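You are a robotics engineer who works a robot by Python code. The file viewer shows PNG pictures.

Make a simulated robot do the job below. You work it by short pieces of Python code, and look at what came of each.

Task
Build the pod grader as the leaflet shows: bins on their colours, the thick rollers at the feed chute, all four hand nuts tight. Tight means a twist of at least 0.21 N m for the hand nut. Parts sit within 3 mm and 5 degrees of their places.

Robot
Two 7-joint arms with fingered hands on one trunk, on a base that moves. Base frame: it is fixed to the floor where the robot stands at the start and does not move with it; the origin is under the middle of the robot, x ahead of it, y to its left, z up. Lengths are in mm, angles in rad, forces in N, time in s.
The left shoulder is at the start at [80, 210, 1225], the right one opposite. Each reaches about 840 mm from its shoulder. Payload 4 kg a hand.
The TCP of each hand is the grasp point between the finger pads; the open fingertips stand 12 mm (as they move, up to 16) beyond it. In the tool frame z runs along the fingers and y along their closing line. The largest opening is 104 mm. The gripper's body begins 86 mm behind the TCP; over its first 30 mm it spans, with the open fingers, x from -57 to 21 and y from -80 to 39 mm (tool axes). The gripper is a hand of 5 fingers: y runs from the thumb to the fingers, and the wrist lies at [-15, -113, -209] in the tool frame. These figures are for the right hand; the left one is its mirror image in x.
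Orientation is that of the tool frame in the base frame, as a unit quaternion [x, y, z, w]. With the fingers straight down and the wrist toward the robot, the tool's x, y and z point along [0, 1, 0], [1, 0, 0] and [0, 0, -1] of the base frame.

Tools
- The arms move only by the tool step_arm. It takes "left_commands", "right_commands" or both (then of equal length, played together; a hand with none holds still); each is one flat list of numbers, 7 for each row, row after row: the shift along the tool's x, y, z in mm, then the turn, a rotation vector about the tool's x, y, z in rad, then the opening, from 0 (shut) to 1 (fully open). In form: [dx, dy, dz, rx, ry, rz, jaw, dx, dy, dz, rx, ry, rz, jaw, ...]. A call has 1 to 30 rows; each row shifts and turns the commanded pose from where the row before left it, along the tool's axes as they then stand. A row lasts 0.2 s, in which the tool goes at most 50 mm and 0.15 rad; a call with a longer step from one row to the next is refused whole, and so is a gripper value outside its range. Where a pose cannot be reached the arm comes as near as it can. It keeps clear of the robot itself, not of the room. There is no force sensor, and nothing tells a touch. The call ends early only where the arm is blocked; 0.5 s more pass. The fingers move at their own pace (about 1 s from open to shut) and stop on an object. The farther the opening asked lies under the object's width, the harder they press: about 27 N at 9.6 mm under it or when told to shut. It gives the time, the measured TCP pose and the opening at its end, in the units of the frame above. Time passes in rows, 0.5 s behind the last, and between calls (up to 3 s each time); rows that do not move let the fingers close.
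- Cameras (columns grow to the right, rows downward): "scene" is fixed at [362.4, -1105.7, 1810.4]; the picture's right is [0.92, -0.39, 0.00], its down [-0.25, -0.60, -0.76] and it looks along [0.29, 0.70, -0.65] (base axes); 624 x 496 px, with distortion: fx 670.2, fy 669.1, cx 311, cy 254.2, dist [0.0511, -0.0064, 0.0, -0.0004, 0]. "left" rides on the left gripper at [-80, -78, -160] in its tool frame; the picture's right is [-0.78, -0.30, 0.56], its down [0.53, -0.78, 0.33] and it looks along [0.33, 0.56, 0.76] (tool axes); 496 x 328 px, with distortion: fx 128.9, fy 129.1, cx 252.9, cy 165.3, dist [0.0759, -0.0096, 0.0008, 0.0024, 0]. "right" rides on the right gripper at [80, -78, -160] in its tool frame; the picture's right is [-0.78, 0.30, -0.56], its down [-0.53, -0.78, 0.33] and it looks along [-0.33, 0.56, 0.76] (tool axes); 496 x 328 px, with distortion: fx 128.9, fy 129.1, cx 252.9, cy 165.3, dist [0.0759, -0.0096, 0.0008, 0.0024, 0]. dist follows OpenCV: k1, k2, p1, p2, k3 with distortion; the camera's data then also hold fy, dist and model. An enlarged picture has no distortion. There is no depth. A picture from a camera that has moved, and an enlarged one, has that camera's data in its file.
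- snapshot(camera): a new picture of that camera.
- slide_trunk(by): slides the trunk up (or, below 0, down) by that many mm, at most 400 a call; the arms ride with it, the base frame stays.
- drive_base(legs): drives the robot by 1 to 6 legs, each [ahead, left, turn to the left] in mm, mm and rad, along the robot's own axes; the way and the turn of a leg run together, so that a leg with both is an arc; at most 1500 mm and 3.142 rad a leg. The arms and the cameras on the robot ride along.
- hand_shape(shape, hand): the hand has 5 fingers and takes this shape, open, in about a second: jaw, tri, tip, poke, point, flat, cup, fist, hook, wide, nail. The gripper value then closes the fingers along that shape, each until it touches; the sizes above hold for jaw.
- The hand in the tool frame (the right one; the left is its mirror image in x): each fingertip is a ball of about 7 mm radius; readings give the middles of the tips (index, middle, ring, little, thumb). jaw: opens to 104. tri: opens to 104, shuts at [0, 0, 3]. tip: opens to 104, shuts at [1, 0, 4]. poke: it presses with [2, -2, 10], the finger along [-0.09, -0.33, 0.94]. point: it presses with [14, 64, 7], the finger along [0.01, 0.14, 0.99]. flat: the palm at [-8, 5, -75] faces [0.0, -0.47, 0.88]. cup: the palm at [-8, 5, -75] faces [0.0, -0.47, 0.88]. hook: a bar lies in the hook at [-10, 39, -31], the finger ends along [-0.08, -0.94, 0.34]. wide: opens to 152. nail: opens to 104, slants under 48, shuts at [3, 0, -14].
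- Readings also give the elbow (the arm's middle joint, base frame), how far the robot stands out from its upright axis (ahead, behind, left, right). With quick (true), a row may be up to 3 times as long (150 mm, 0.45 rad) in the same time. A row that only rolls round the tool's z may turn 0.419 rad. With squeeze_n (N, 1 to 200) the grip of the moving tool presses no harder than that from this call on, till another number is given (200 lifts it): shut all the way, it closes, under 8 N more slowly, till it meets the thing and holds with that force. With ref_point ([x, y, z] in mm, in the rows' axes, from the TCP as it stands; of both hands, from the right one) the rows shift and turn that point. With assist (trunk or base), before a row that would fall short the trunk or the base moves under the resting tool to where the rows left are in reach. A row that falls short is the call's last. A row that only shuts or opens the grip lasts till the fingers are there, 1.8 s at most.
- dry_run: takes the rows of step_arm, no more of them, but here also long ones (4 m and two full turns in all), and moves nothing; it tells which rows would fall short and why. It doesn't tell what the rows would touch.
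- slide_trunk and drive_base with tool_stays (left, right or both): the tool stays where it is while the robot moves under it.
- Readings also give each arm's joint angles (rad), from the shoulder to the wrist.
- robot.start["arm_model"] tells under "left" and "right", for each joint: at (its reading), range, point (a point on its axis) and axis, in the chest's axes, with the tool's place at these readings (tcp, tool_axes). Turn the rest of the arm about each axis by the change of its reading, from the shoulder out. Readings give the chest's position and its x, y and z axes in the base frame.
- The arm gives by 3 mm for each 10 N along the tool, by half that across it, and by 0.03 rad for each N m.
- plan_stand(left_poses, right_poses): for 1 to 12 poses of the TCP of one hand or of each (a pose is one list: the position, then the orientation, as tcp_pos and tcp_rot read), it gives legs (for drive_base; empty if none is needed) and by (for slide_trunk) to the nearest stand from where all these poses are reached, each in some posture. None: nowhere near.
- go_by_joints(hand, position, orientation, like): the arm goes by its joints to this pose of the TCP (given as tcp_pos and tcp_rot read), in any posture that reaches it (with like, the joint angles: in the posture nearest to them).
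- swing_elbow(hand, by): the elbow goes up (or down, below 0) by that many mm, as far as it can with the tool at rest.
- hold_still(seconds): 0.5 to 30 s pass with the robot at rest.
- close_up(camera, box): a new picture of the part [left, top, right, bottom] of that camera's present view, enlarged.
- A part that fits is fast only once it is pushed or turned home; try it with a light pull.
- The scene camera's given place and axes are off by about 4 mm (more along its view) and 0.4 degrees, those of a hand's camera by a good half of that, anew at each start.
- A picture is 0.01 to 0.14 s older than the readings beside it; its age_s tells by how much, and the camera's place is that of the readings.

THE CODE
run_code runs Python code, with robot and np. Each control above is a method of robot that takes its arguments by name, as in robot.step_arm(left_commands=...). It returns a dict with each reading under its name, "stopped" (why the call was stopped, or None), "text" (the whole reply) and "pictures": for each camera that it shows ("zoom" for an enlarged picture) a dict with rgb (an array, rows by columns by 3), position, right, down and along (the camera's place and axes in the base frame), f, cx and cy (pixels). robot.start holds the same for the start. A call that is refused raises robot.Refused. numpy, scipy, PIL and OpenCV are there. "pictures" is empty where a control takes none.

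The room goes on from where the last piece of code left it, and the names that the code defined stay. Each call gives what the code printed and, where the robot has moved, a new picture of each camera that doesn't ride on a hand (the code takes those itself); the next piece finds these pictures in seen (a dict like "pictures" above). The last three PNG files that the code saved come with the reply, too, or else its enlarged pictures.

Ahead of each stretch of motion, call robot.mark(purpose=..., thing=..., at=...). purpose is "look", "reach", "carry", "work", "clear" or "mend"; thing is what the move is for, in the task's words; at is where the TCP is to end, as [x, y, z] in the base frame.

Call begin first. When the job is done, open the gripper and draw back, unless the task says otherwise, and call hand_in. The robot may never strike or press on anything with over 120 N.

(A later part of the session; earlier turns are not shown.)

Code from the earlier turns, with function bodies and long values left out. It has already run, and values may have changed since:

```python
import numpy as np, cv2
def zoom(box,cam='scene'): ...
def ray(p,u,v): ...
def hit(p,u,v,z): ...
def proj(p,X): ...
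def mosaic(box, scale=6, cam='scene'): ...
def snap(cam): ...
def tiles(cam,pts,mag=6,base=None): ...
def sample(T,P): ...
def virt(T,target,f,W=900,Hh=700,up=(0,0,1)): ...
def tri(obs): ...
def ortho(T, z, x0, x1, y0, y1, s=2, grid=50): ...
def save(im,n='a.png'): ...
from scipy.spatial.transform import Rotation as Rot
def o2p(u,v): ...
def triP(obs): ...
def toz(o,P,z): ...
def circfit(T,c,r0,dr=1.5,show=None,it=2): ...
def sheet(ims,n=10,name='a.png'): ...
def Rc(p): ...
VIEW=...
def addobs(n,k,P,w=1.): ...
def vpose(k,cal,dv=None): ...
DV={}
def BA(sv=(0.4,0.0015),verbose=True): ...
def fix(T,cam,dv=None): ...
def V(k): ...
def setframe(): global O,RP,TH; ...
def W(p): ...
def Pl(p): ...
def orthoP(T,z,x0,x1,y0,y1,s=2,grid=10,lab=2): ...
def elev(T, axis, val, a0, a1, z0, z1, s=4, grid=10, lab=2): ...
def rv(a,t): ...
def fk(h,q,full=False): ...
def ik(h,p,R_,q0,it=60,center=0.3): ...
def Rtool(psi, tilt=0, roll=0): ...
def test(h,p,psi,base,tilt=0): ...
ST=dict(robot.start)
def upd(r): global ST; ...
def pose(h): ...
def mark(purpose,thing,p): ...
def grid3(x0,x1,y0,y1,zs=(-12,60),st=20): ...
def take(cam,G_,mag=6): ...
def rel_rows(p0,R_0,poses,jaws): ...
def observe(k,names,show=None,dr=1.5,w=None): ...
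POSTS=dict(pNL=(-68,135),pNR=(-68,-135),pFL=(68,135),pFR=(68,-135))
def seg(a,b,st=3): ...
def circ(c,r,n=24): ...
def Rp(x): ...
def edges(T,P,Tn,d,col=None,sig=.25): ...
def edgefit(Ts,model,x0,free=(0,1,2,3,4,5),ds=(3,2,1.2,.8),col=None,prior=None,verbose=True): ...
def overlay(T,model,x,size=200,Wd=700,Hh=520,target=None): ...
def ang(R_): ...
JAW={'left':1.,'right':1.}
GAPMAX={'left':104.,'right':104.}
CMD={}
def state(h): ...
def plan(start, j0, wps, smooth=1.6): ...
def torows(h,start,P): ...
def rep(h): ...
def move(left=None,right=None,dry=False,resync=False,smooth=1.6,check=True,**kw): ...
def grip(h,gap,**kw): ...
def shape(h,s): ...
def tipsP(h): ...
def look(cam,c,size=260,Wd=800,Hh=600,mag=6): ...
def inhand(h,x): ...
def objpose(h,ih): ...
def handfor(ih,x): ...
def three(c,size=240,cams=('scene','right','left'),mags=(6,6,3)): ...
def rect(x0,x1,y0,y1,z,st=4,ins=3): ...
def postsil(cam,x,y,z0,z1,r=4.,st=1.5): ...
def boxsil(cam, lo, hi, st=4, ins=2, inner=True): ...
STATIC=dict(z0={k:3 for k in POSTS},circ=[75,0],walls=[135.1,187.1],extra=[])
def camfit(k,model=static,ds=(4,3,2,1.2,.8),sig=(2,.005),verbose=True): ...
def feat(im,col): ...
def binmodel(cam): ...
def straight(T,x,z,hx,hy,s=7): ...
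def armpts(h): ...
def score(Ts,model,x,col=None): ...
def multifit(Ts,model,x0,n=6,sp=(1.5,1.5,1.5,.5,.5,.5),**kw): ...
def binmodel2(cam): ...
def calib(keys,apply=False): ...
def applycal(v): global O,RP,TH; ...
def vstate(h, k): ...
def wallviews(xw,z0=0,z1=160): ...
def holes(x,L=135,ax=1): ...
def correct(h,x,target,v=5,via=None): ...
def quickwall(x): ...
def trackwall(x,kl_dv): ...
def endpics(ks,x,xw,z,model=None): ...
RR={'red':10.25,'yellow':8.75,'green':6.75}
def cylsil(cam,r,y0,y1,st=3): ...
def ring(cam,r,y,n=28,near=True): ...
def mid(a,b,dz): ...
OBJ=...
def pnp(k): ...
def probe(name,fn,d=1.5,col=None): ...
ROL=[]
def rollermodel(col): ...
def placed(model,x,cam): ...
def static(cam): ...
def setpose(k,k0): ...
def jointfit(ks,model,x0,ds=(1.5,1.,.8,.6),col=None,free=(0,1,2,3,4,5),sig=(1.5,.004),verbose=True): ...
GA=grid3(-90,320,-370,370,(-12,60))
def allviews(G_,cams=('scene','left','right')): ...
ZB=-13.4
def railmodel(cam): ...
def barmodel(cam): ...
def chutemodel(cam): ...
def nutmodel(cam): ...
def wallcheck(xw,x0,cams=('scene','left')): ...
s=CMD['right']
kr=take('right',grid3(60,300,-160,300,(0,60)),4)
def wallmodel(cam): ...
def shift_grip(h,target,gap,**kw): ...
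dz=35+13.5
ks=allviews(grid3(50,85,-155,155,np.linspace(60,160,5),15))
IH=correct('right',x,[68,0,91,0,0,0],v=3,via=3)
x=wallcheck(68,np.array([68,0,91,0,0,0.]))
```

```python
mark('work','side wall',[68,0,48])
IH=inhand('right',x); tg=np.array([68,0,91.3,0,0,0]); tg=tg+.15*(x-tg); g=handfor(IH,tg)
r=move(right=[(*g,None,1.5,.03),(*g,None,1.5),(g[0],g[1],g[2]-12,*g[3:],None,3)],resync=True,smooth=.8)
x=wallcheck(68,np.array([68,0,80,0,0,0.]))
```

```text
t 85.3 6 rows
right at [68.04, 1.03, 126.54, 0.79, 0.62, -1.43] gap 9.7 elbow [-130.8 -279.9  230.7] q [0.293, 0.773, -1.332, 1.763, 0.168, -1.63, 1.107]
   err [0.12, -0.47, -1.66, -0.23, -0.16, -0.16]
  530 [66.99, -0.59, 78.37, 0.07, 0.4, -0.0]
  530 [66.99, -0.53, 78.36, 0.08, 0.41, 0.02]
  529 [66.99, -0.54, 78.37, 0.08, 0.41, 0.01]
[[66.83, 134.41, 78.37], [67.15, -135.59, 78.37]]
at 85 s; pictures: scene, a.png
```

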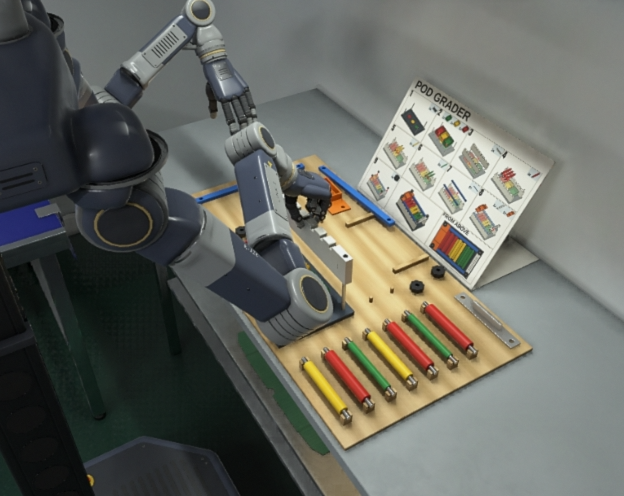

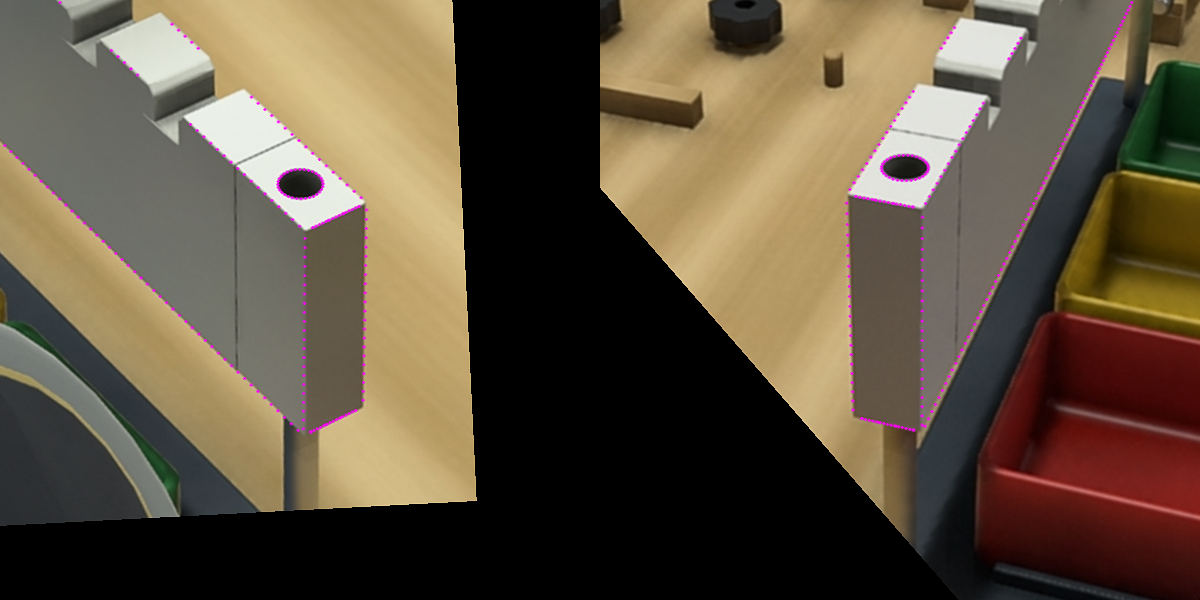

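```python
IH=inhand('right',x); g=handfor(IH,[68,0,0,0,0,0])
r=move(right=[(g[0],g[1],g[2]+60,*g[3:],None,8),(g[0],g[1],g[2]+8,*g[3:],None,12),(*g,None,5)],resync=True,smooth=1)
print(tipsP('right'))
x=wallcheck(68,np.array([68,0,0,0,0,0.]))
```

```text
t 87.6 10 rows
right at [68.69, 2.05, 47.64, 0.95, 0.62, -1.43] gap 10.8 elbow [-158.3 -286.6  210.7] q [0.361, 0.651, -1.464, 1.62, 0.042, -1.415, 1.15]
   err [-0.02, 0.43, -0.54, 0.23, -0.4, 0.0]
[[ 81.4  11.9  43.8]
 [ 80.4  -6.9  44.2]
 [ 64.3 -21.4 114.5]
 [ 63.4 -33.1 119. ]
 [ 54.6   0.6  44.4]]
  162 [65.71, -4.51, -0.74, -0.97, 1.91, -0.38]
  162 [64.64, -5.33, -5.48, -0.62, 2.69, -2.55]
  160 [66.02, -4.58, -0.9, -0.9, 1.06, -0.47]
[[67.97, 130.47, -1.63], [63.45, -139.49, 0.16]]
at 88 s; pictures: scene, a.png
```

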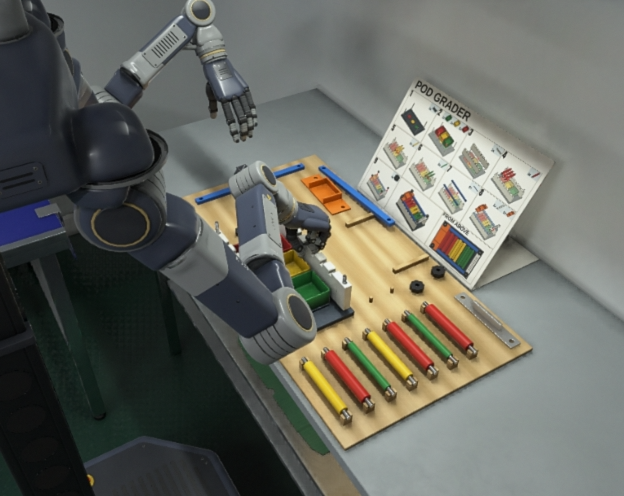

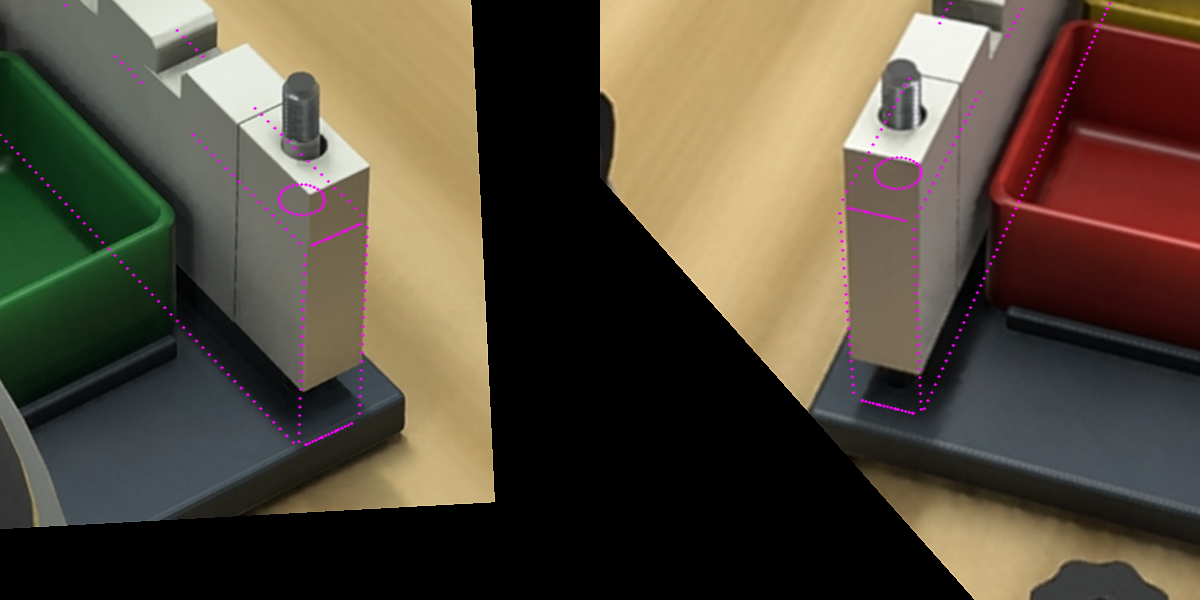

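```python
ks=allviews(grid3(50,85,-155,155,np.linspace(-10,90,5),15))
x=multifit([V(k) for k in ks],wallmodel,[68,0,11,0,0,0],ds=(4,3,2,1.2,.8),n=4,sp=(1,1,2,.3,.5,.5))
x=jointfit(ks,wallmodel,x);print(holes(x))
c=[68,0,45]
sheet([virt(V(k),W(c),np.linalg.norm(V(k)[0]['position']-W(c))*3.6,900,700)['rgb'] for k in ks],2)
```

```text
L105 cam shift [-4.2 -1.8 -2. ] rot mrad [ 2.1 -9.8  2. ] inl 238/551 tcp shift [-2.4 -1.2 -1.3]
R106 cam shift [-0.4  1.7 -0.1] rot mrad [-3.6 -5.2 -3.6] inl 137/307 tcp shift [0.1 0.8 0.6]
  440 [67.34, -0.05, 14.35, 0.06, 0.74, 0.98]
  439 [67.36, -0.03, 14.32, 0.06, 0.74, 0.97]
  438 [67.34, -0.06, 14.31, 0.06, 0.75, 0.96]
joint [67.21, -0.07, 14.58, 0.09, 0.82, 1.05] [('S104', 'o', 140, 291), ('L105', 'o', 189, 334), ('L105', 's', 552, 1229), ('R106', 'o', 185, 296), ('R106', 's', 548, 1003)]
    L105 [ 1.  -1.4  1.1 -1.  -0.6  1. ] at [-26.9 414.3 329.9]
    R106 [-1.3 -0.9 -0.5 -0.9  5.   0.7] at [-14.2  85.3 205.2]
[[67.03, 134.91, 17.05], [67.38, -135.05, 12.1]]
at 88 s; pictures: a.png
```

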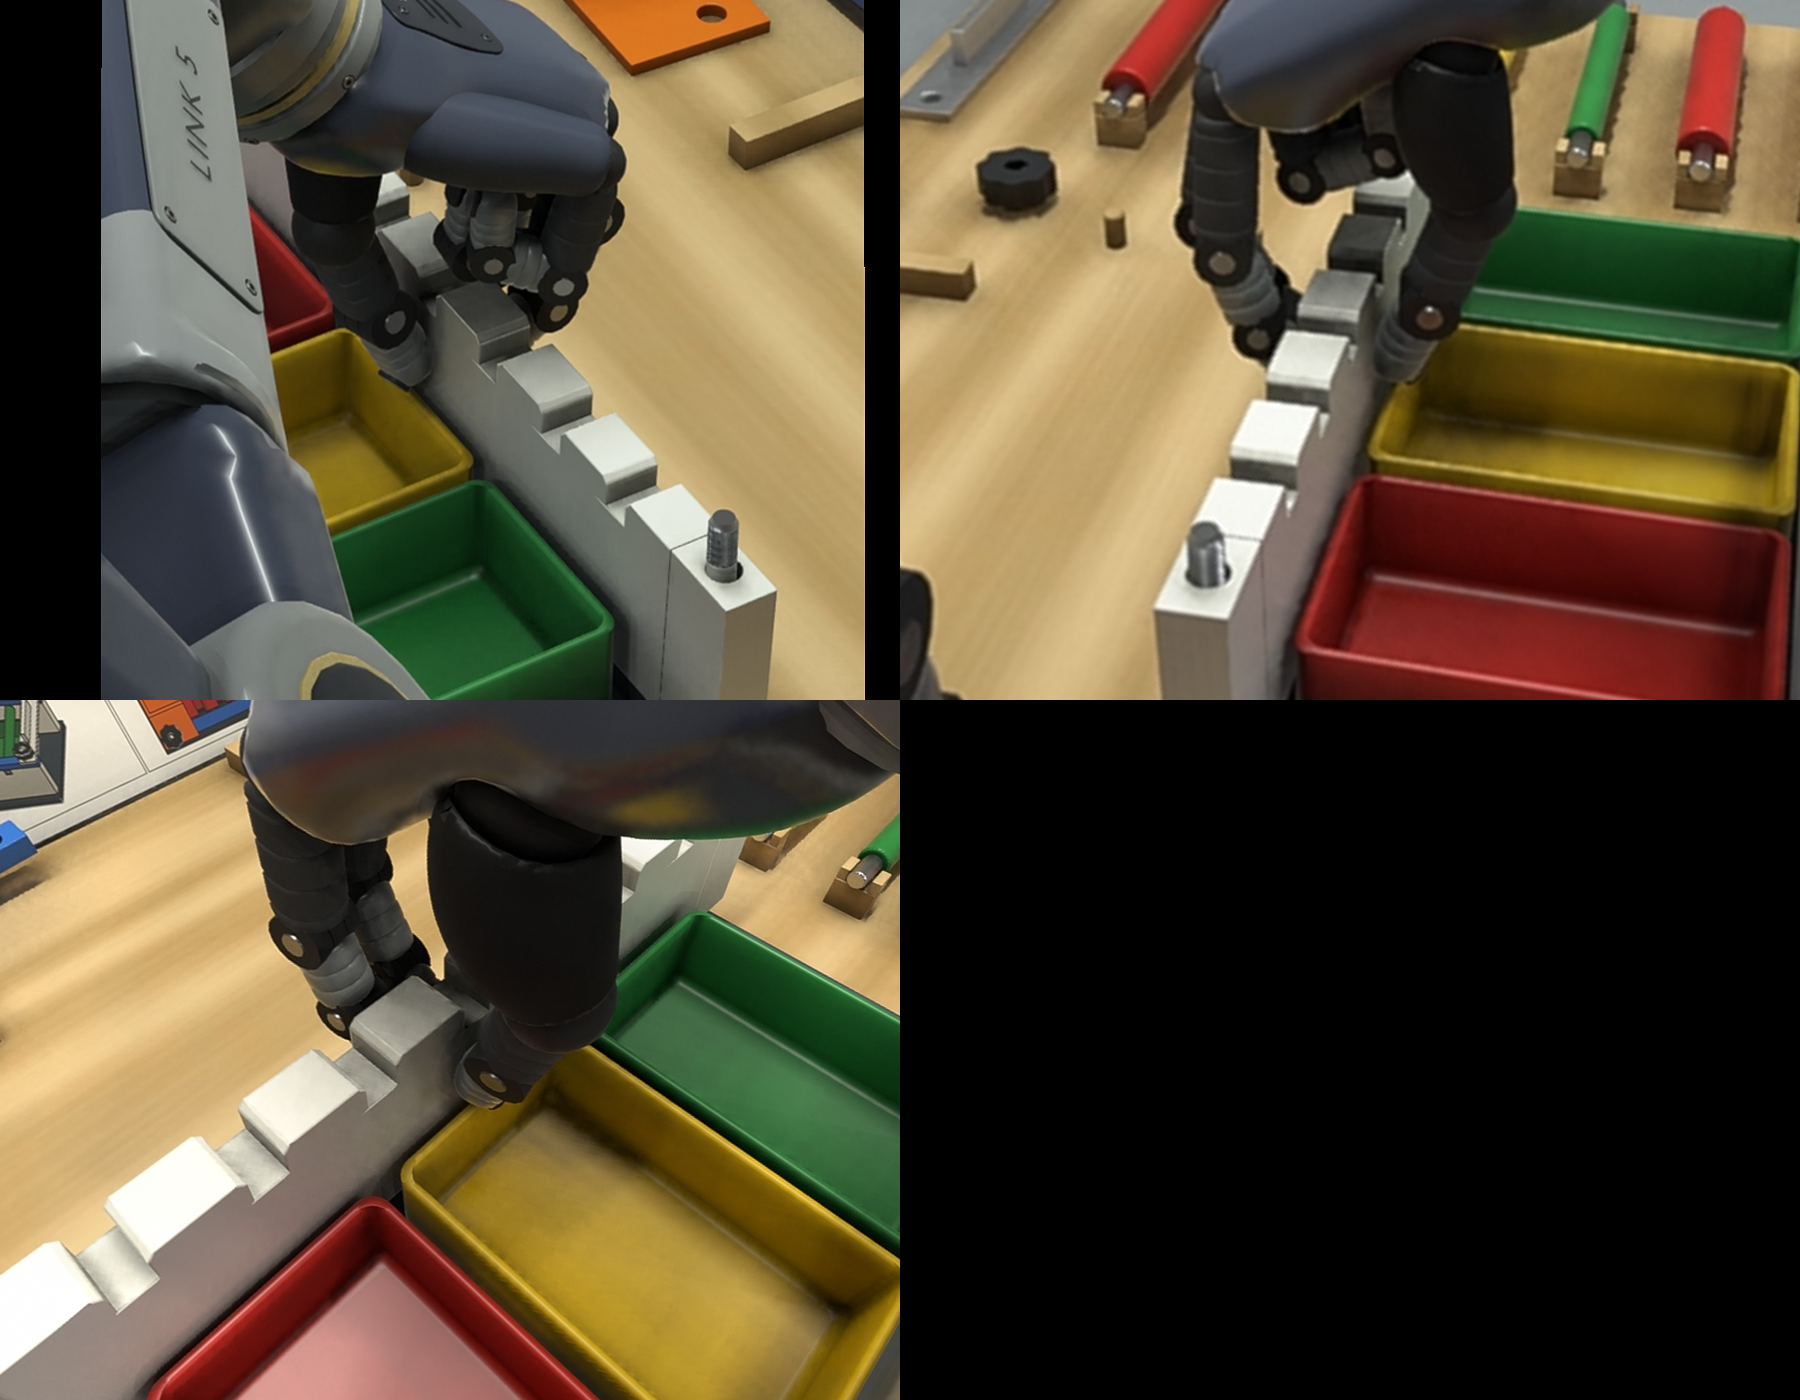

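```python
KL=ks[1]
mark('mend','side wall',[68,1,48])
grip('right',0,squeeze_n=1)
upd(robot.hold_still(seconds=.5))
x=wallcheck(68,np.array([68,0,4,0,0,0.]))
```

```text
right at [68.65, 1.75, 47.94, 0.79, 0.62, -1.43] gap 9.2 elbow [-158.3 -286.6  210.7] q [0.363, 0.651, -1.464, 1.621, 0.042, -1.417, 1.15]
   err [-0.07, 0.13, -0.24, 0.07, -0.4, 0.0]
   tips [[9.2, 13.2, 3.3], [-8.2, 12.2, 3.7], [-25.0, -4.1, -66.3], [-36.8, -5.1, -70.5], [-1.1, -14.1, 3.1]]
  230 [71.08, 4.01, 2.88, -0.52, 1.42, -0.34]
  230 [71.06, 4.0, 2.89, -0.52, 1.42, -0.36]
  196 [68.0, 4.74, 5.02, 0.84, 1.37, 0.64]
[[72.28, 139.01, 2.07], [69.87, -130.98, 3.69]]
at 89 s; pictures: scene, a.png
```

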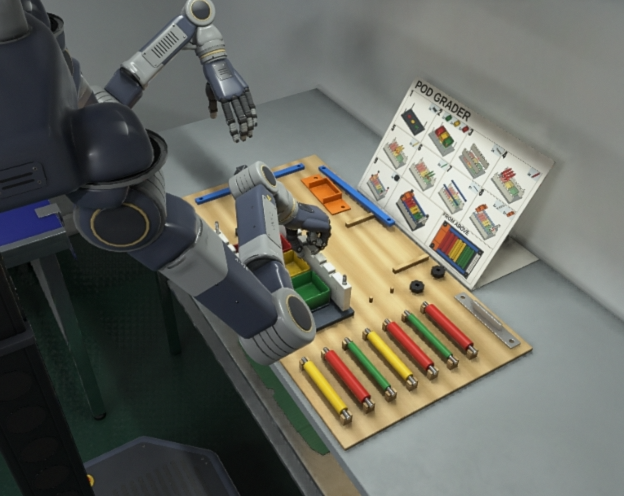

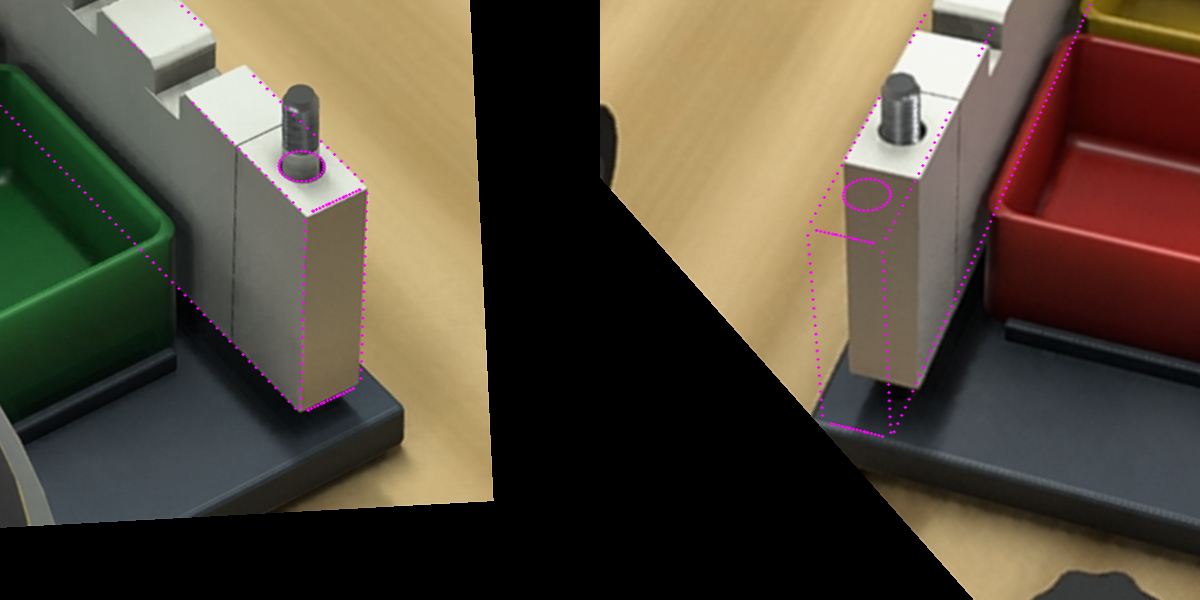

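```python
x=wallcheck(68,np.array([67.5,0,13,0,.5,1.6]))
upd(robot.hold_still(seconds=1))
x=wallcheck(68,x)
print(ST['right_finger_gap'],ST['right_fingertips'])
```

```text
372 [66.92, 0.33, 12.88, -0.03, 1.0, 1.41]
  372 [66.93, 0.34, 12.88, -0.03, 0.99, 1.41]
  372 [66.92, 0.34, 12.88, -0.03, 1.0, 1.41]
[[67.04, 135.29, 16.2], [66.8, -134.63, 9.56]]
  363 [66.8, 0.37, 12.72, -0.03, 1.07, 1.41]
  363 [66.8, 0.42, 12.72, -0.03, 1.06, 1.43]
  363 [66.79, 0.37, 12.72, -0.03, 1.07, 1.41]
[[66.94, 135.33, 16.05], [66.65, -134.59, 9.4]]
10.8 [[9.1, 13.5, 4.4], [-9.1, 13.2, 5.2], [-25.3, -5.4, -57.8], [-37.1, -8.5, -64.5], [-1.0, -15.1, 2.7]]
at 90 s; pictures: scene, a.png
```

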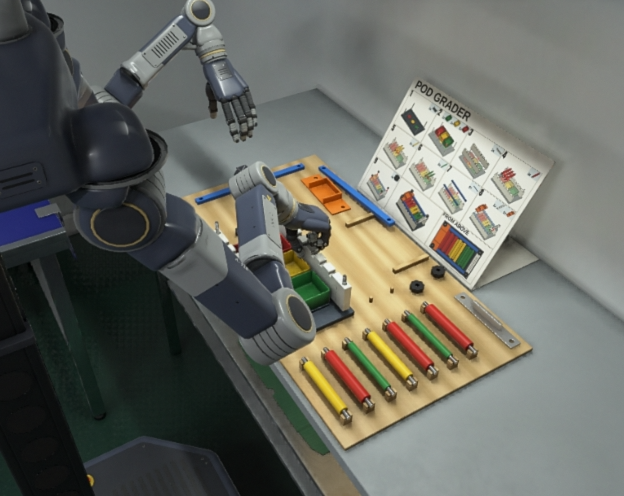

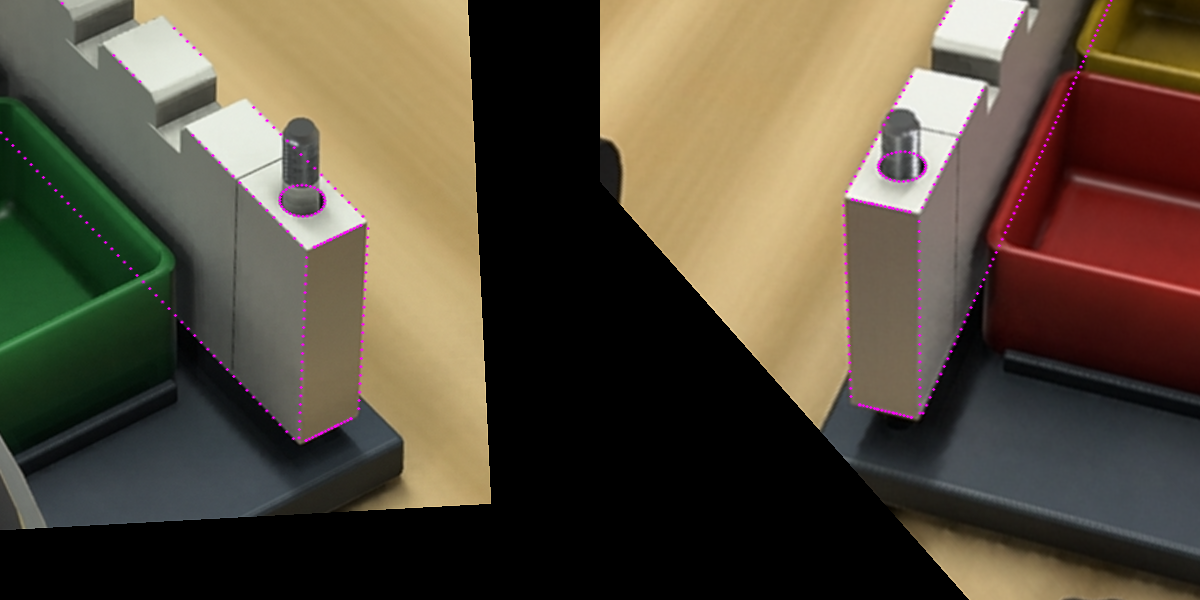

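```python
mark('mend','side wall',[68,120,52])
grip('right',30,squeeze_n=14)
CMD['right']=np.array([68.3,1.7,47.9,.8,.6,-1.4])
r=move(right=[(68,15,62,0,0,0,30,20),(68,120,68.7,0,0,0,30,35)])
x=wallcheck(68,x)
```

```text
right at [67.98, 1.34, 47.74, 0.79, 0.62, -1.43] gap 31.0 elbow [-158.3 -286.6  210.7] q [0.361, 0.651, -1.463, 1.62, 0.042, -1.417, 1.15]
   err [-0.73, -0.27, -0.44, 0.07, -0.4, 0.0]
   tips [[9.4, 21.4, 3.8], [-7.5, 21.7, 4.2], [-24.7, -6.5, -55.0], [-36.2, -7.6, -62.2], [-0.1, -23.2, 2.8]]
t 92.7 6 rows
right at [68.56, 121.01, 71.44, -0.11, 0.4, -0.11] gap 31.1 elbow [-105.8 -191.   242.2] q [-0.166, 0.819, -1.229, 1.339, 0.124, -1.494, 1.337]
   err [0.56, 1.01, 2.74, -0.11, 0.4, -0.11]
  239 [65.6, -2.47, 4.37, -0.09, -0.04, 0.33]
  179 [67.73, 1.12, 13.79, -0.0, -0.26, 1.77]
  172 [67.88, 0.4, 13.42, -0.12, -0.75, 1.71]
[[65.82, 132.53, 5.15], [65.38, -137.47, 3.59]]
at 93 s; pictures: scene, a.png
```

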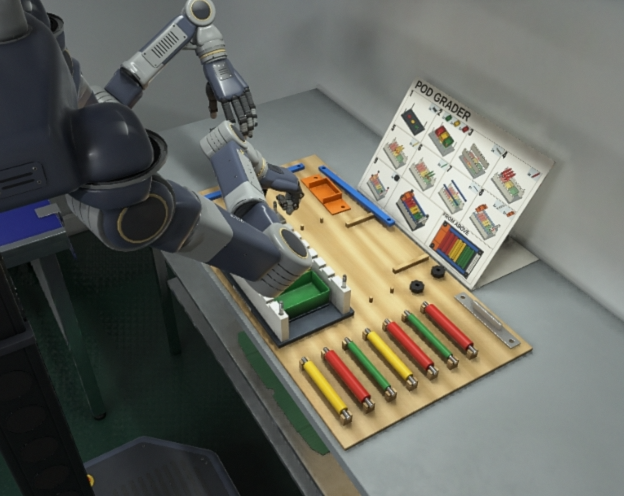

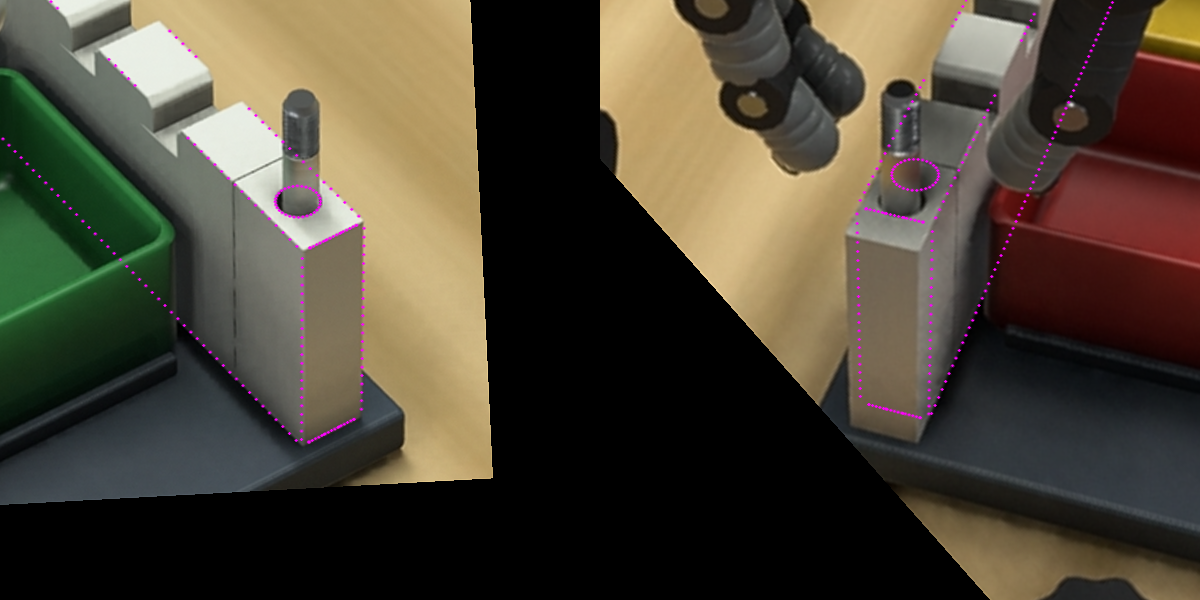

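```python
STATIC['z0']={k:62 for k in POSTS}
def arrive(h,w=.6):
    CMD[h]=CMD[h]+w*(state(h)-CMD[h])
arrive('right')
RZ=3.5
def reach_roller(i,pre):
    col,y=ROL[i]; gp=[y[0],y[1],RZ+3]; gap=2*RR[col]+13
    mark('reach',col+' roller',gp)
    move(right=pre+[(gp[0],gp[1],70,0,0,0,gap,45),(gp[0],gp[1],35,0,0,0,gap,28),(*gp,0,0,0,gap,14)])
    return gp
gp=reach_roller(1,[(68,118,112,0,0,0,None,28),(-12,-250,115,0,0,0,33)])
ks=[take('scene',grid3(-85,85,-155,155,(0,60,88))),take('left',np.vstack([GA,grid3(-85,85,-155,155,(0,60,88))]),4.5)]; setpose(ks[1],KL)
WN=jointfit(ks,wallmodel,[-68,0,-.4,0,0,0],ds=(2,1.5,1,.8,.6));WF=jointfit(ks,wallmodel,[68,0,-.4,0,0,0],ds=(2,1.5,1,.8,.6));KL=ks[1]
kr=take('right',grid3(-90,220,-370,-60,(-12,60)),4); camfit(kr); print(vstate('right',kr))
sheet([virt(V(kr),W(gp),900,700,600)['rgb'],virt(V(ks[1]),W([0,0,40]),1500,900,600)['rgb']],2)
```

```text
t 96.1 16 rows
right at [-18.16, -282.3, 6.94, -0.11, 0.1, 0.24] gap 33.5 elbow [-374.3 -464.1  302.9] q [1.707, 1.012, -2.264, 1.909, 0.262, -0.721, 0.857]
   err [0.05, -2.04, 0.44, -0.11, 0.1, 0.24]
joint [-67.83, -0.31, 0.38, -0.28, -0.1, -0.05] [('S115', 'o', 177, 305), ('L116', 'o', 390, 427), ('L116', 's', 622, 1353)]
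    L116 [ 1.6 -1.6 -0.9 -0.5  0.7  1.2] at [-27.2 413.5 331.2]
joint [67.38, 0.11, 0.25, -0.02, 0.3, 0.0] [('S115', 'o', 299, 374), ('L116', 'o', 304, 394), ('L116', 's', 618, 1353)]
    L116 [ 1.5 -1.6 -0.9 -0.6  0.8  1.3] at [-27.2 413.4 331.2]
R117 cam shift [-0.8  0.7 -5.6] rot mrad [  9.1 -12.6  -3. ] inl 184/294 tcp shift [ 0.9  1.9 -5.3]
[ -17.2 -280.4    1.7   -0.3    0.8    0.8]
at 96 s; pictures: scene, a.png
```

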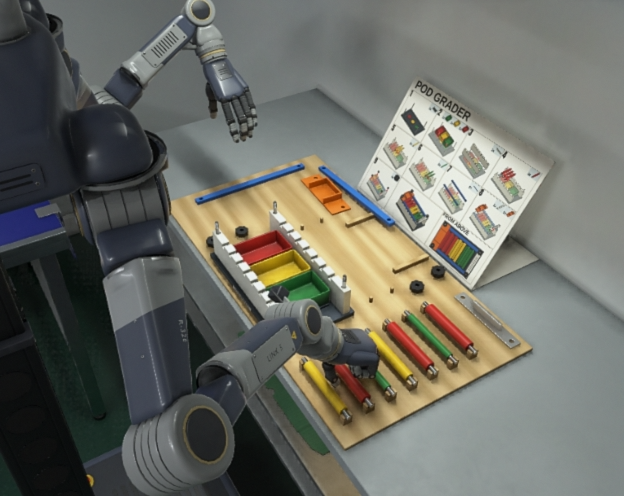

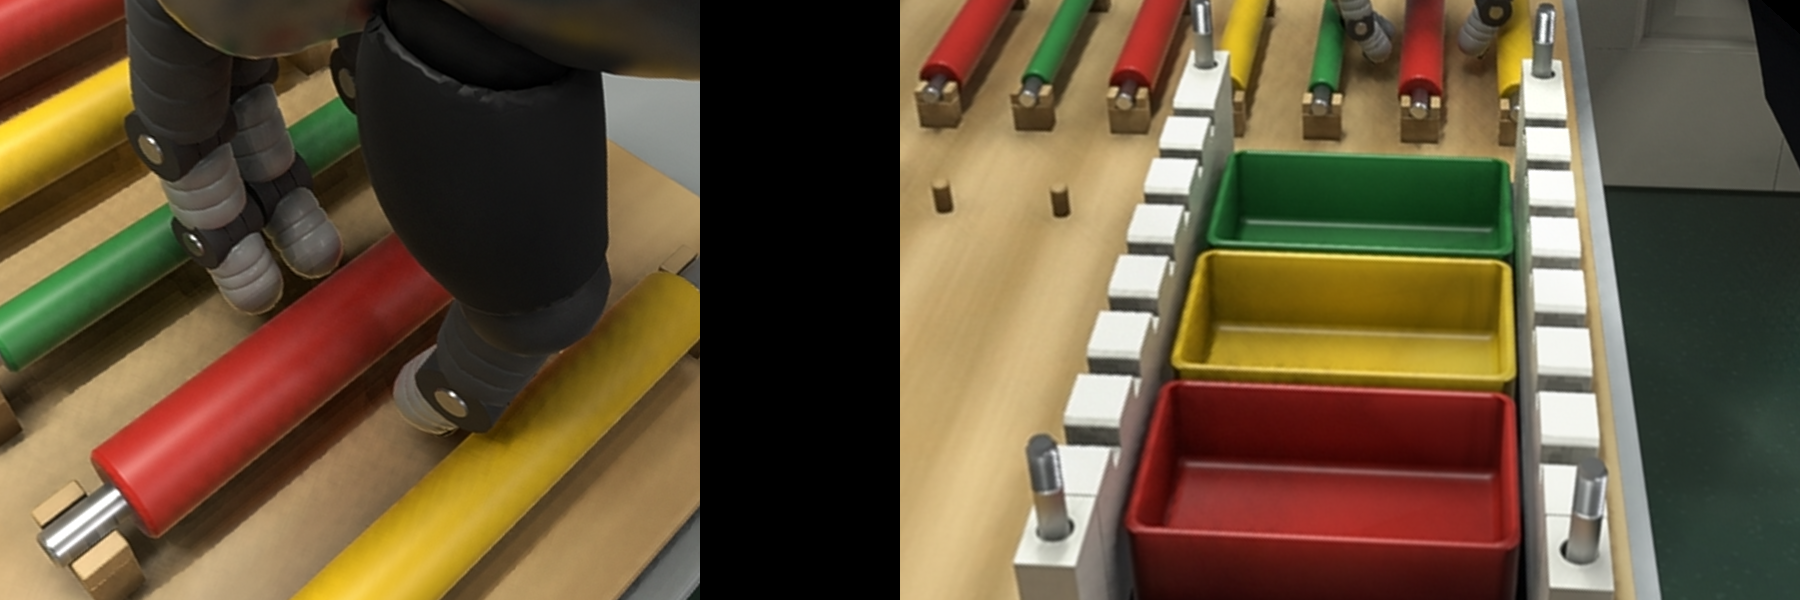

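```python
OBJ['wN']=[wallmodel,WN];OBJ['wF']=[wallmodel,WF]
_static0=static
def static(cam):
    out=[postsil(cam,*POSTS[k],z,86,st=1.) for k,z in STATIC['z0'].items() if z<84]
    for n,(m,x_) in OBJ.items():
        M=placed(m,x_,cam); M=M[M[:,2]>ZB+1.5]
        if n in('wN','wF'): M=M[(M[:,2]>36)|(np.abs(M[:,1])>140)]
        out.append(M)
    if cam[1]<151: out.append(seg([-80,151,-.2],[80,151,-.2],8))
    if cam[1]>-151: out.append(seg([-80,-151,-.2],[80,-151,-.2],8))
    return np.vstack(out)
_camfit=camfit
def camfit(k,ds=(2.5,1.8,1.2,.8,.6),sig=(1.2,.003),verbose=True): return _camfit(k,static,ds,sig,verbose)
DV.pop(kr);camfit(kr); print(vstate('right',kr))
probe('roller end',lambda c:placed(lambda cc:ring(cc,9.8,58.7,60,True),ROL[4][1],c)[:],col='red')
print(orthoP(V('R2'),3.5,105,135,-360,-200,10).shape)
save(np.vstack([orthoP(V('R2'),3.5,-35,0,-360,-200,11,5,2),orthoP(V(kr),3.5,-35,0,-360,-200,11,5,2)]))
```

```text
R117 cam shift [ 0.2  1.5 -0.2] rot mrad [-2.1 -1.1 -2.5] inl 912/1170 tcp shift [0.1 1.  0.1]
[ -18.  -281.3    7.    -0.3    0.2    0.1]
roller end:  | S0 [0.0, -0.05, -0.03] | L0 [0.03, 0.11, -0.09] | R0 [0.08, 0.58, -0.09] | L1 - | R2 [0.0, -0.12, -0.01]
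(300, 1600, 3)
at 96 s; pictures: a.png
```

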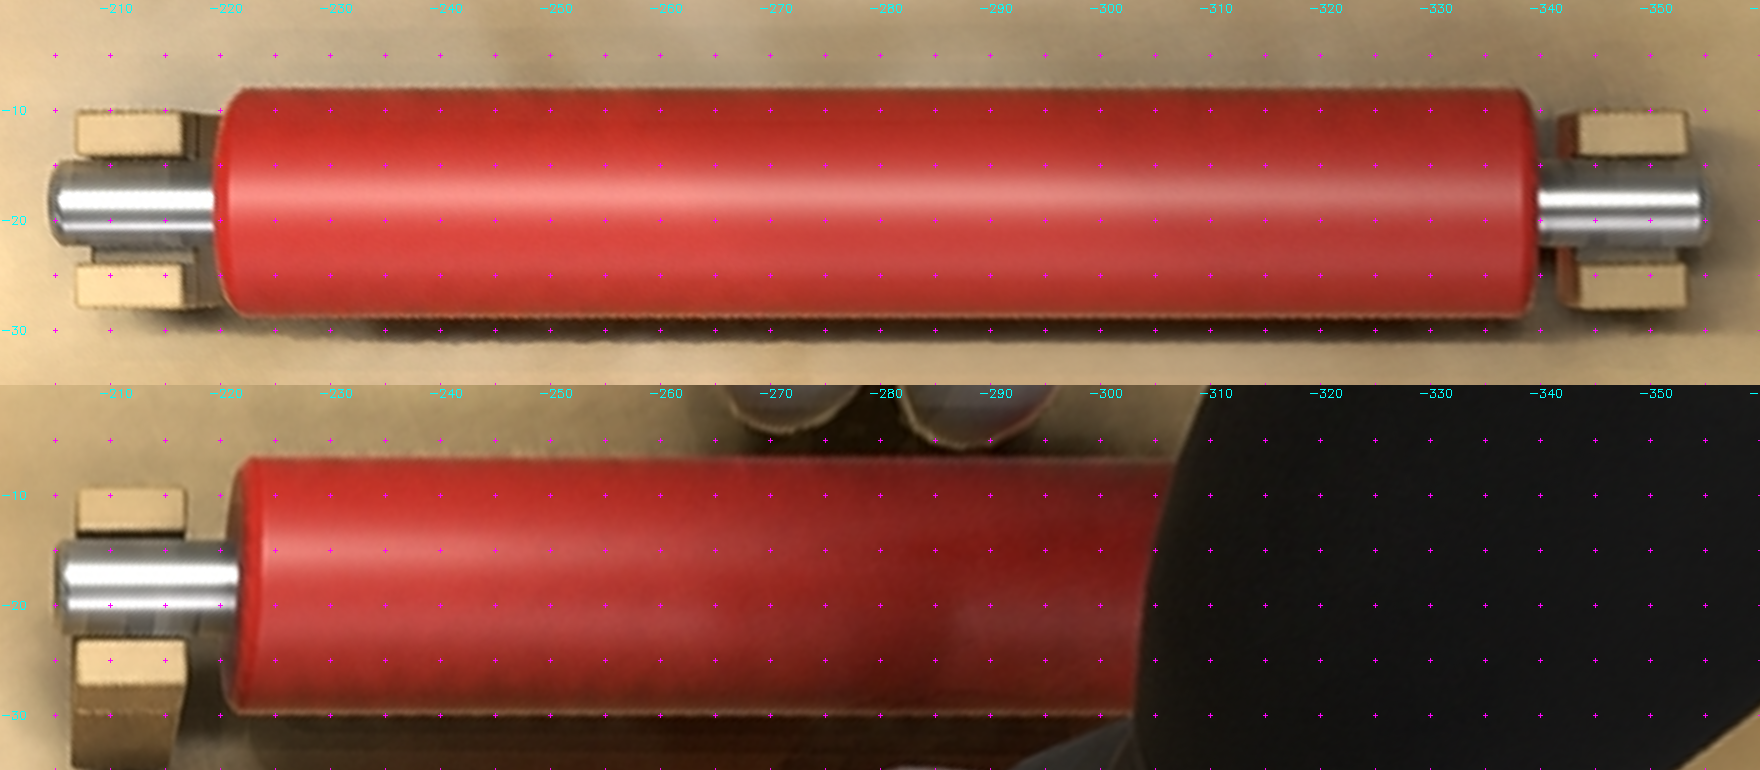

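```python
def rolltarget(ih,c,tilt):
    R_=Rtool(90,tilt,0); a=R_@ih[1][:,1]; t=np.array([np.sign(a[0]),0,0]); v=np.cross(a,t)
    R_=Rot.from_rotvec(v/np.linalg.norm(v)*np.arcsin(np.linalg.norm(v)) if np.linalg.norm(v)>1e-9 else np.zeros(3)).as_matrix()@R_
    return np.r_[np.array(c)-R_@ih[0],ang(R_)]
def xmid(y):
    f=lambda w:(w[:3]+Rp(w)@[0,y,55])
    a,b=f(WN),f(WF); return (a+b)/2, b[0]-a[0]-16
SEAT=53.9
def rollpose(h,ih):
    p,R_=pose(h); c=p+R_@ih[0]; a=R_@ih[1][:,1]; a=a*np.sign(-a[0])
    return np.r_[c,np.degrees(np.arctan2(a[1],a[0]))%360-90,0,np.degrees(np.arcsin(a[2]))]
def rollviews(c,cams=('scene','left','right')):
    G_=grid3(-85,85,c[1]-25,c[1]+25,(c[2]-25,c[2]+15),12); ks=[]
    for cam in cams:
        if cam=='scene': k=take(cam,G_)
        elif cam=='left': k=take(cam,np.vstack([G_,grid3(-80,80,-150,150,(59,88))])); setpose(k,KL); camfit(k,ds=(1.2,.8,.6),verbose=False)
        else: k=take(cam,np.vstack([G_,grid3(-80,80,-150,150,(59,88))]),3); camfit(k)
        ks.append(k)
    return ks
def rollfit(ks,col,x0,n=4):
    m=rollermodel(col)
    x=multifit([V(k) for k in ks],m,x0,free=(0,1,2,3,5),col=col,ds=(4,3,2,1.2,.8),n=n,sp=(1,1,1.5,1.5,0,1.5))
    x=jointfit(ks,m,x,col=col,free=(0,1,2,3,5),ds=(1.,.8,.6)); print('ends',holes(x,68))
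    sheet([overlay(V(k),m,x,200,900,560) for k in ks],2); return x
def carry_roller(i,yn,tilt):
    global IH
    col,y=ROL[i]; del OBJ['r%d'%i]
    s=CMD['right'].copy(); IH=(Rtool(*s[3:]).T@(np.r_[y[:2],RZ]-s[:3]),Rtool(*s[3:]).T)
    c=xmid(yn)[0]; c[2]=59.3+RR[col]+6; g=rolltarget(IH,c,tilt)
    mark('carry',col+' roller',g[:3]-[0,0,c[2]-SEAT])
    move(right=[(s[0],s[1],25,*s[3:],None,12),(s[0],s[1]+5,120,*s[3:],None,40),(g[0],g[1]-10,120,*g[3:],None,45),(*g,None,20)])
    x=rollpose('right',IH); print('by reading',x,ST['right_fingertips'])
    ks=rollviews(c); return ks,rollfit(ks,col,x)
CMD['right']=vstate('right',kr)*.5+state('right')*.5
grip('right',0,squeeze_n=10)
print(xmid(96))
ks,x=carry_roller(1,96,12)
```

```text
right at [-17.96, -283.03, 5.24, -0.11, -0.08, 0.09] gap 18.1 elbow [-370.  -464.8  300. ] q [1.707, 1.011, -2.265, 1.908, 0.262, -0.723, 0.857]
   err [0.13, -1.24, -1.74, 0.07, -0.2, -0.09]
   tips [[8.1, 13.9, 4.1], [-9.4, 14.1, 3.9], [-24.3, -7.3, -58.9], [-36.1, -7.5, -64.8], [0.1, -16.3, 1.3]]
(array([ 0.1, 95.9, 55.3]), np.float64(119.13827820365788))
t 102.3 20 rows
right at [1.45, 96.03, 77.44, 89.86, 12.22, 0.28] gap 16.6 elbow [ -64.2 -333.   358.5] q [0.396, 1.23, -1.929, 1.497, 1.847, -0.457, -0.789]
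   err [-0.21, 0.71, -1.4, 0.04, 0.22, 0.07]
by reading [-0.1 96.6 74.  90.1  0.   0.1] [[8.1, 13.9, 4.1], [-9.4, 14.1, 3.9], [-23.8, -5.8, -65.6], [-37.5, -4.8, -70.5], [0.1, -16.3, 1.3]]
R120 cam shift [ 1.  -2.5  6.3] rot mrad [-0.3 11.8  2.3] inl 197/473 tcp shift [-0.9 -2.3  5.3]
  101 [-0.34, 95.35, 73.51, 89.84, 0.0, 1.39]
  100 [-0.36, 95.38, 73.52, 89.87, 0.0, 1.38]
  100 [-0.35, 95.38, 73.52, 89.86, 0.0, 1.37]
joint [-0.37, 95.4, 73.55, 89.83, 0.0, 1.4] [('S118', 'o', 1, 16), ('L119', 'o', 76, 103), ('L119', 's', 597, 1007), ('R120', 'o', 23, 71), ('R120', 's', 165, 489)]
    L119 [ 1.3 -2.3 -0.6 -0.5  2.2  1.3] at [-26.2 414.1 330.5]
    R120 [ 3.8 -1.  -5.   2.6 -8.2  6.7] at [-78.5 -17.6 221.1]
ends [[-68.35, 95.6, 75.21], [67.61, 95.2, 71.89]]
at 102 s; pictures: scene, a.png
```

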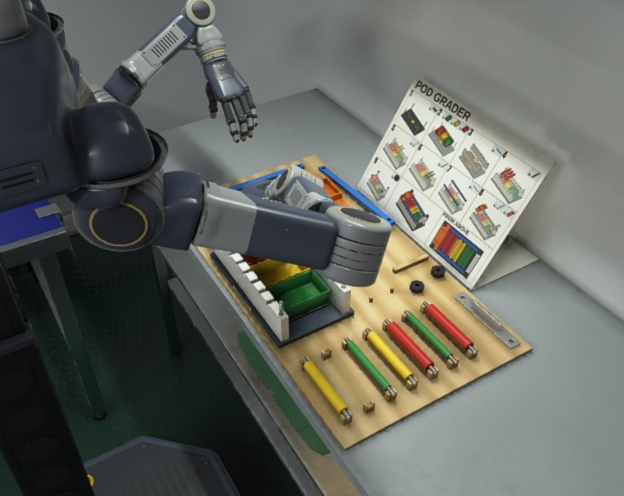

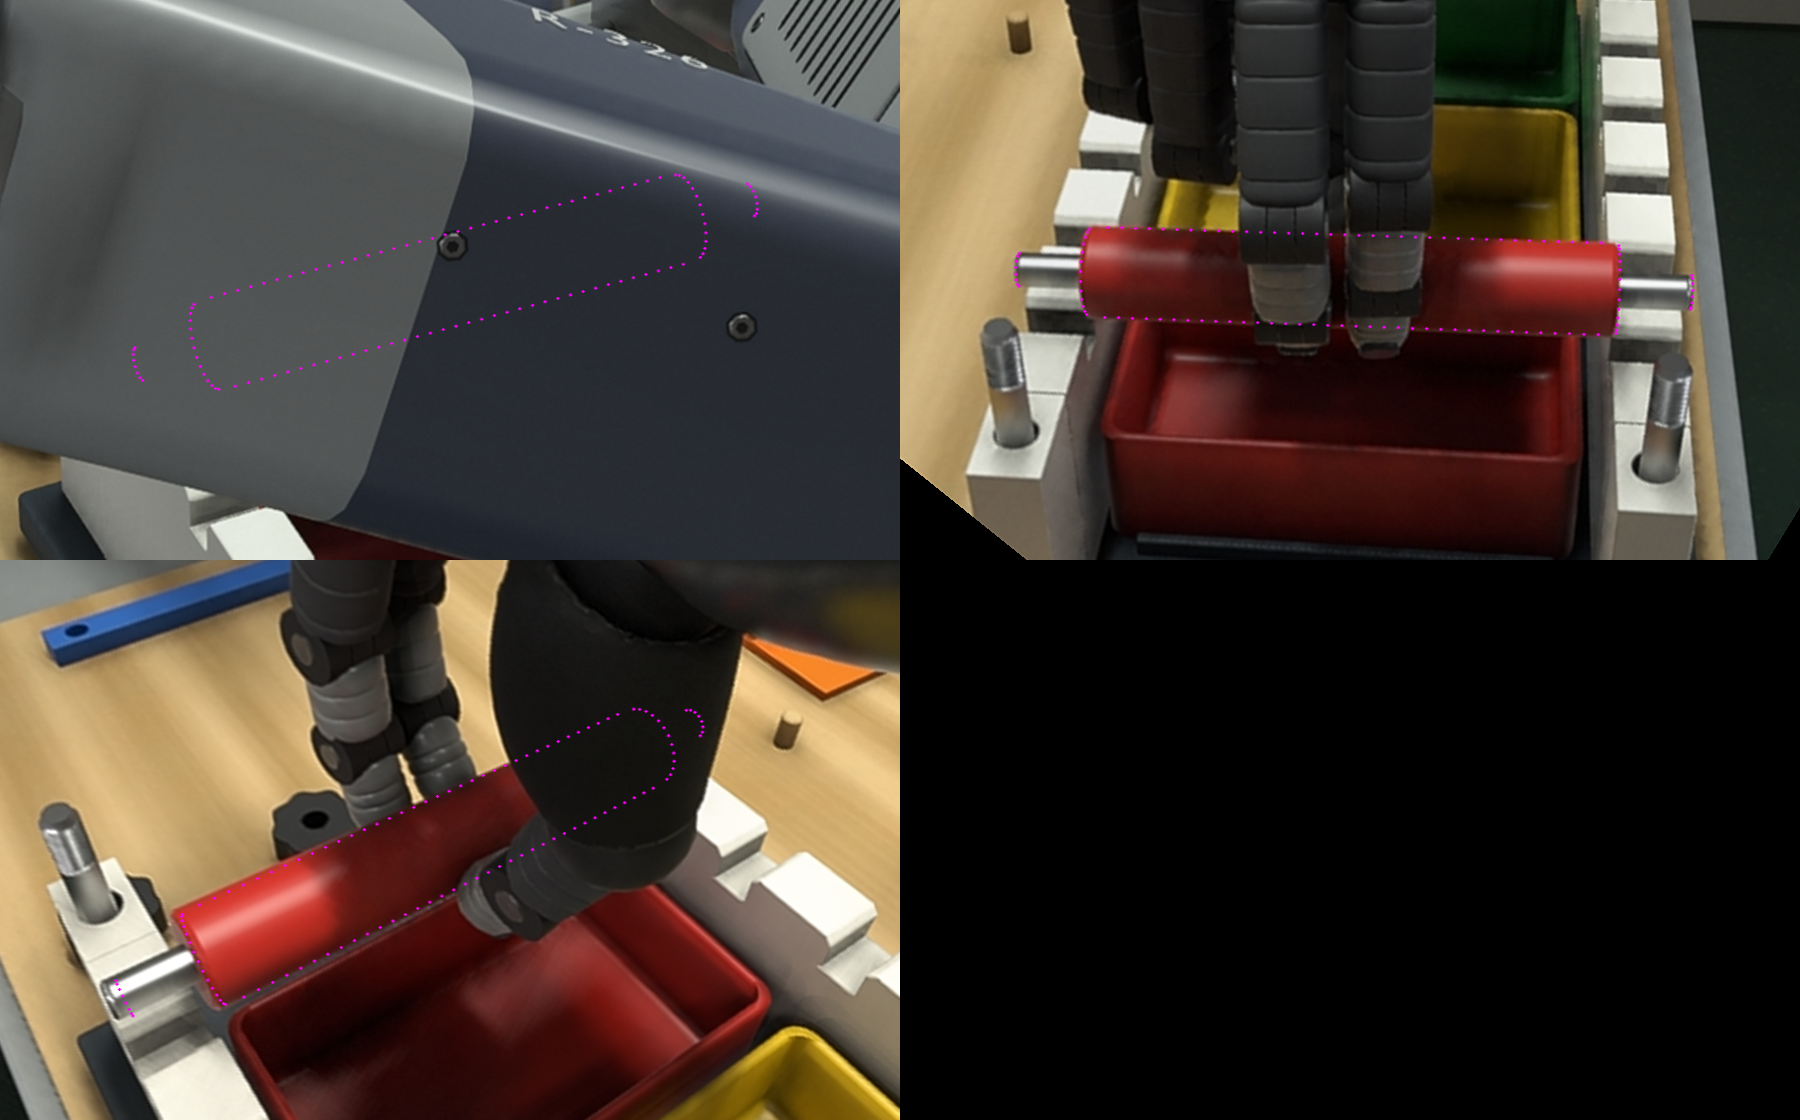

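```python
def camscore(k,d=.8):
    T=V(k); M=static(Pl(T[0]['position'])); P=W(M[:,:3]); Q,n,w=edges(T,P,M[:,3:]@RP.T,d)
    return (w*np.exp(-(((P-Q)*n).sum(1)/.3)**2)).sum()
def regcam(k,n=8):
    rng=np.random.default_rng(1); res=[]
    for i in range(n):
        t=rng.normal(size=3)*1.2*(i>0); w=rng.normal(size=3)*.003*(i>0)
        DV[k]=np.r_[t-np.cross(w,[0,0,190]),w]; camfit(k,ds=(2,1.4,1,.7),verbose=False); res.append((camscore(k),DV[k].copy()))
        if i>=2 and np.sort([r[0] for r in res])[-3]>.97*max(r[0] for r in res): break
    res.sort(key=lambda a:-a[0]); DV[k]=res[0][1]; h=VIEW[k]['cam']
    print(k,'scores',[int(r[0]) for r in res],'tcp shift',np.round(vstate(h,k)-state(h),2).tolist())
def rollviews(c,cams=('left','right')):
    G_=grid3(-85,85,c[1]-25,c[1]+25,(c[2]-25,c[2]+15),12); ks=[]
    for cam in cams:
        if cam=='scene': k=take(cam,G_)
        elif cam=='left': k=take(cam,np.vstack([G_,grid3(-80,80,-150,150,(59,88))])); setpose(k,KL); camfit(k,ds=(1.2,.8,.6),verbose=False)
        else: k=take(cam,np.vstack([G_,GA]),3); regcam(k)
        ks.append(k)
    return ks
c=xmid(96)[0];c[2]=75
ks=rollviews(c); x=rollfit(ks,'red',rollpose('right',IH))
save(overlay(V(ks[1]),static,np.zeros(6),330,1100,800,target=c),'b.png')
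```

```text
R122 scores [319, 155, 129, 123, 120, 117, 114, 97] tcp shift [2.17, 3.01, 0.65, 0.02, 0.12, -0.35]
  113 [-0.33, 96.29, 74.3, 89.6, 0.0, 1.68]
  110 [-0.32, 96.55, 73.96, 89.28, 0.0, 1.26]
  110 [-0.33, 96.56, 73.96, 89.28, 0.0, 1.27]
joint [-0.36, 96.27, 74.29, 89.59, 0.0, 1.64] [('L121', 'o', 61, 104), ('L121', 's', 591, 1002), ('R122', 'o', 52, 86), ('R122', 's', 330, 650)]
    L121 [ 1.2 -2.2 -0.6 -0.4  2.4  1.3] at [-26.1 414.2 330.6]
    R122 [ 1.4 -1.2  2.4  0.1  5.7 -2.9] at [-78.1 -12.7 215.1]
ends [[-68.33, 96.75, 76.24], [67.62, 95.78, 72.34]]
at 102 s; pictures: a.png, b.png
```

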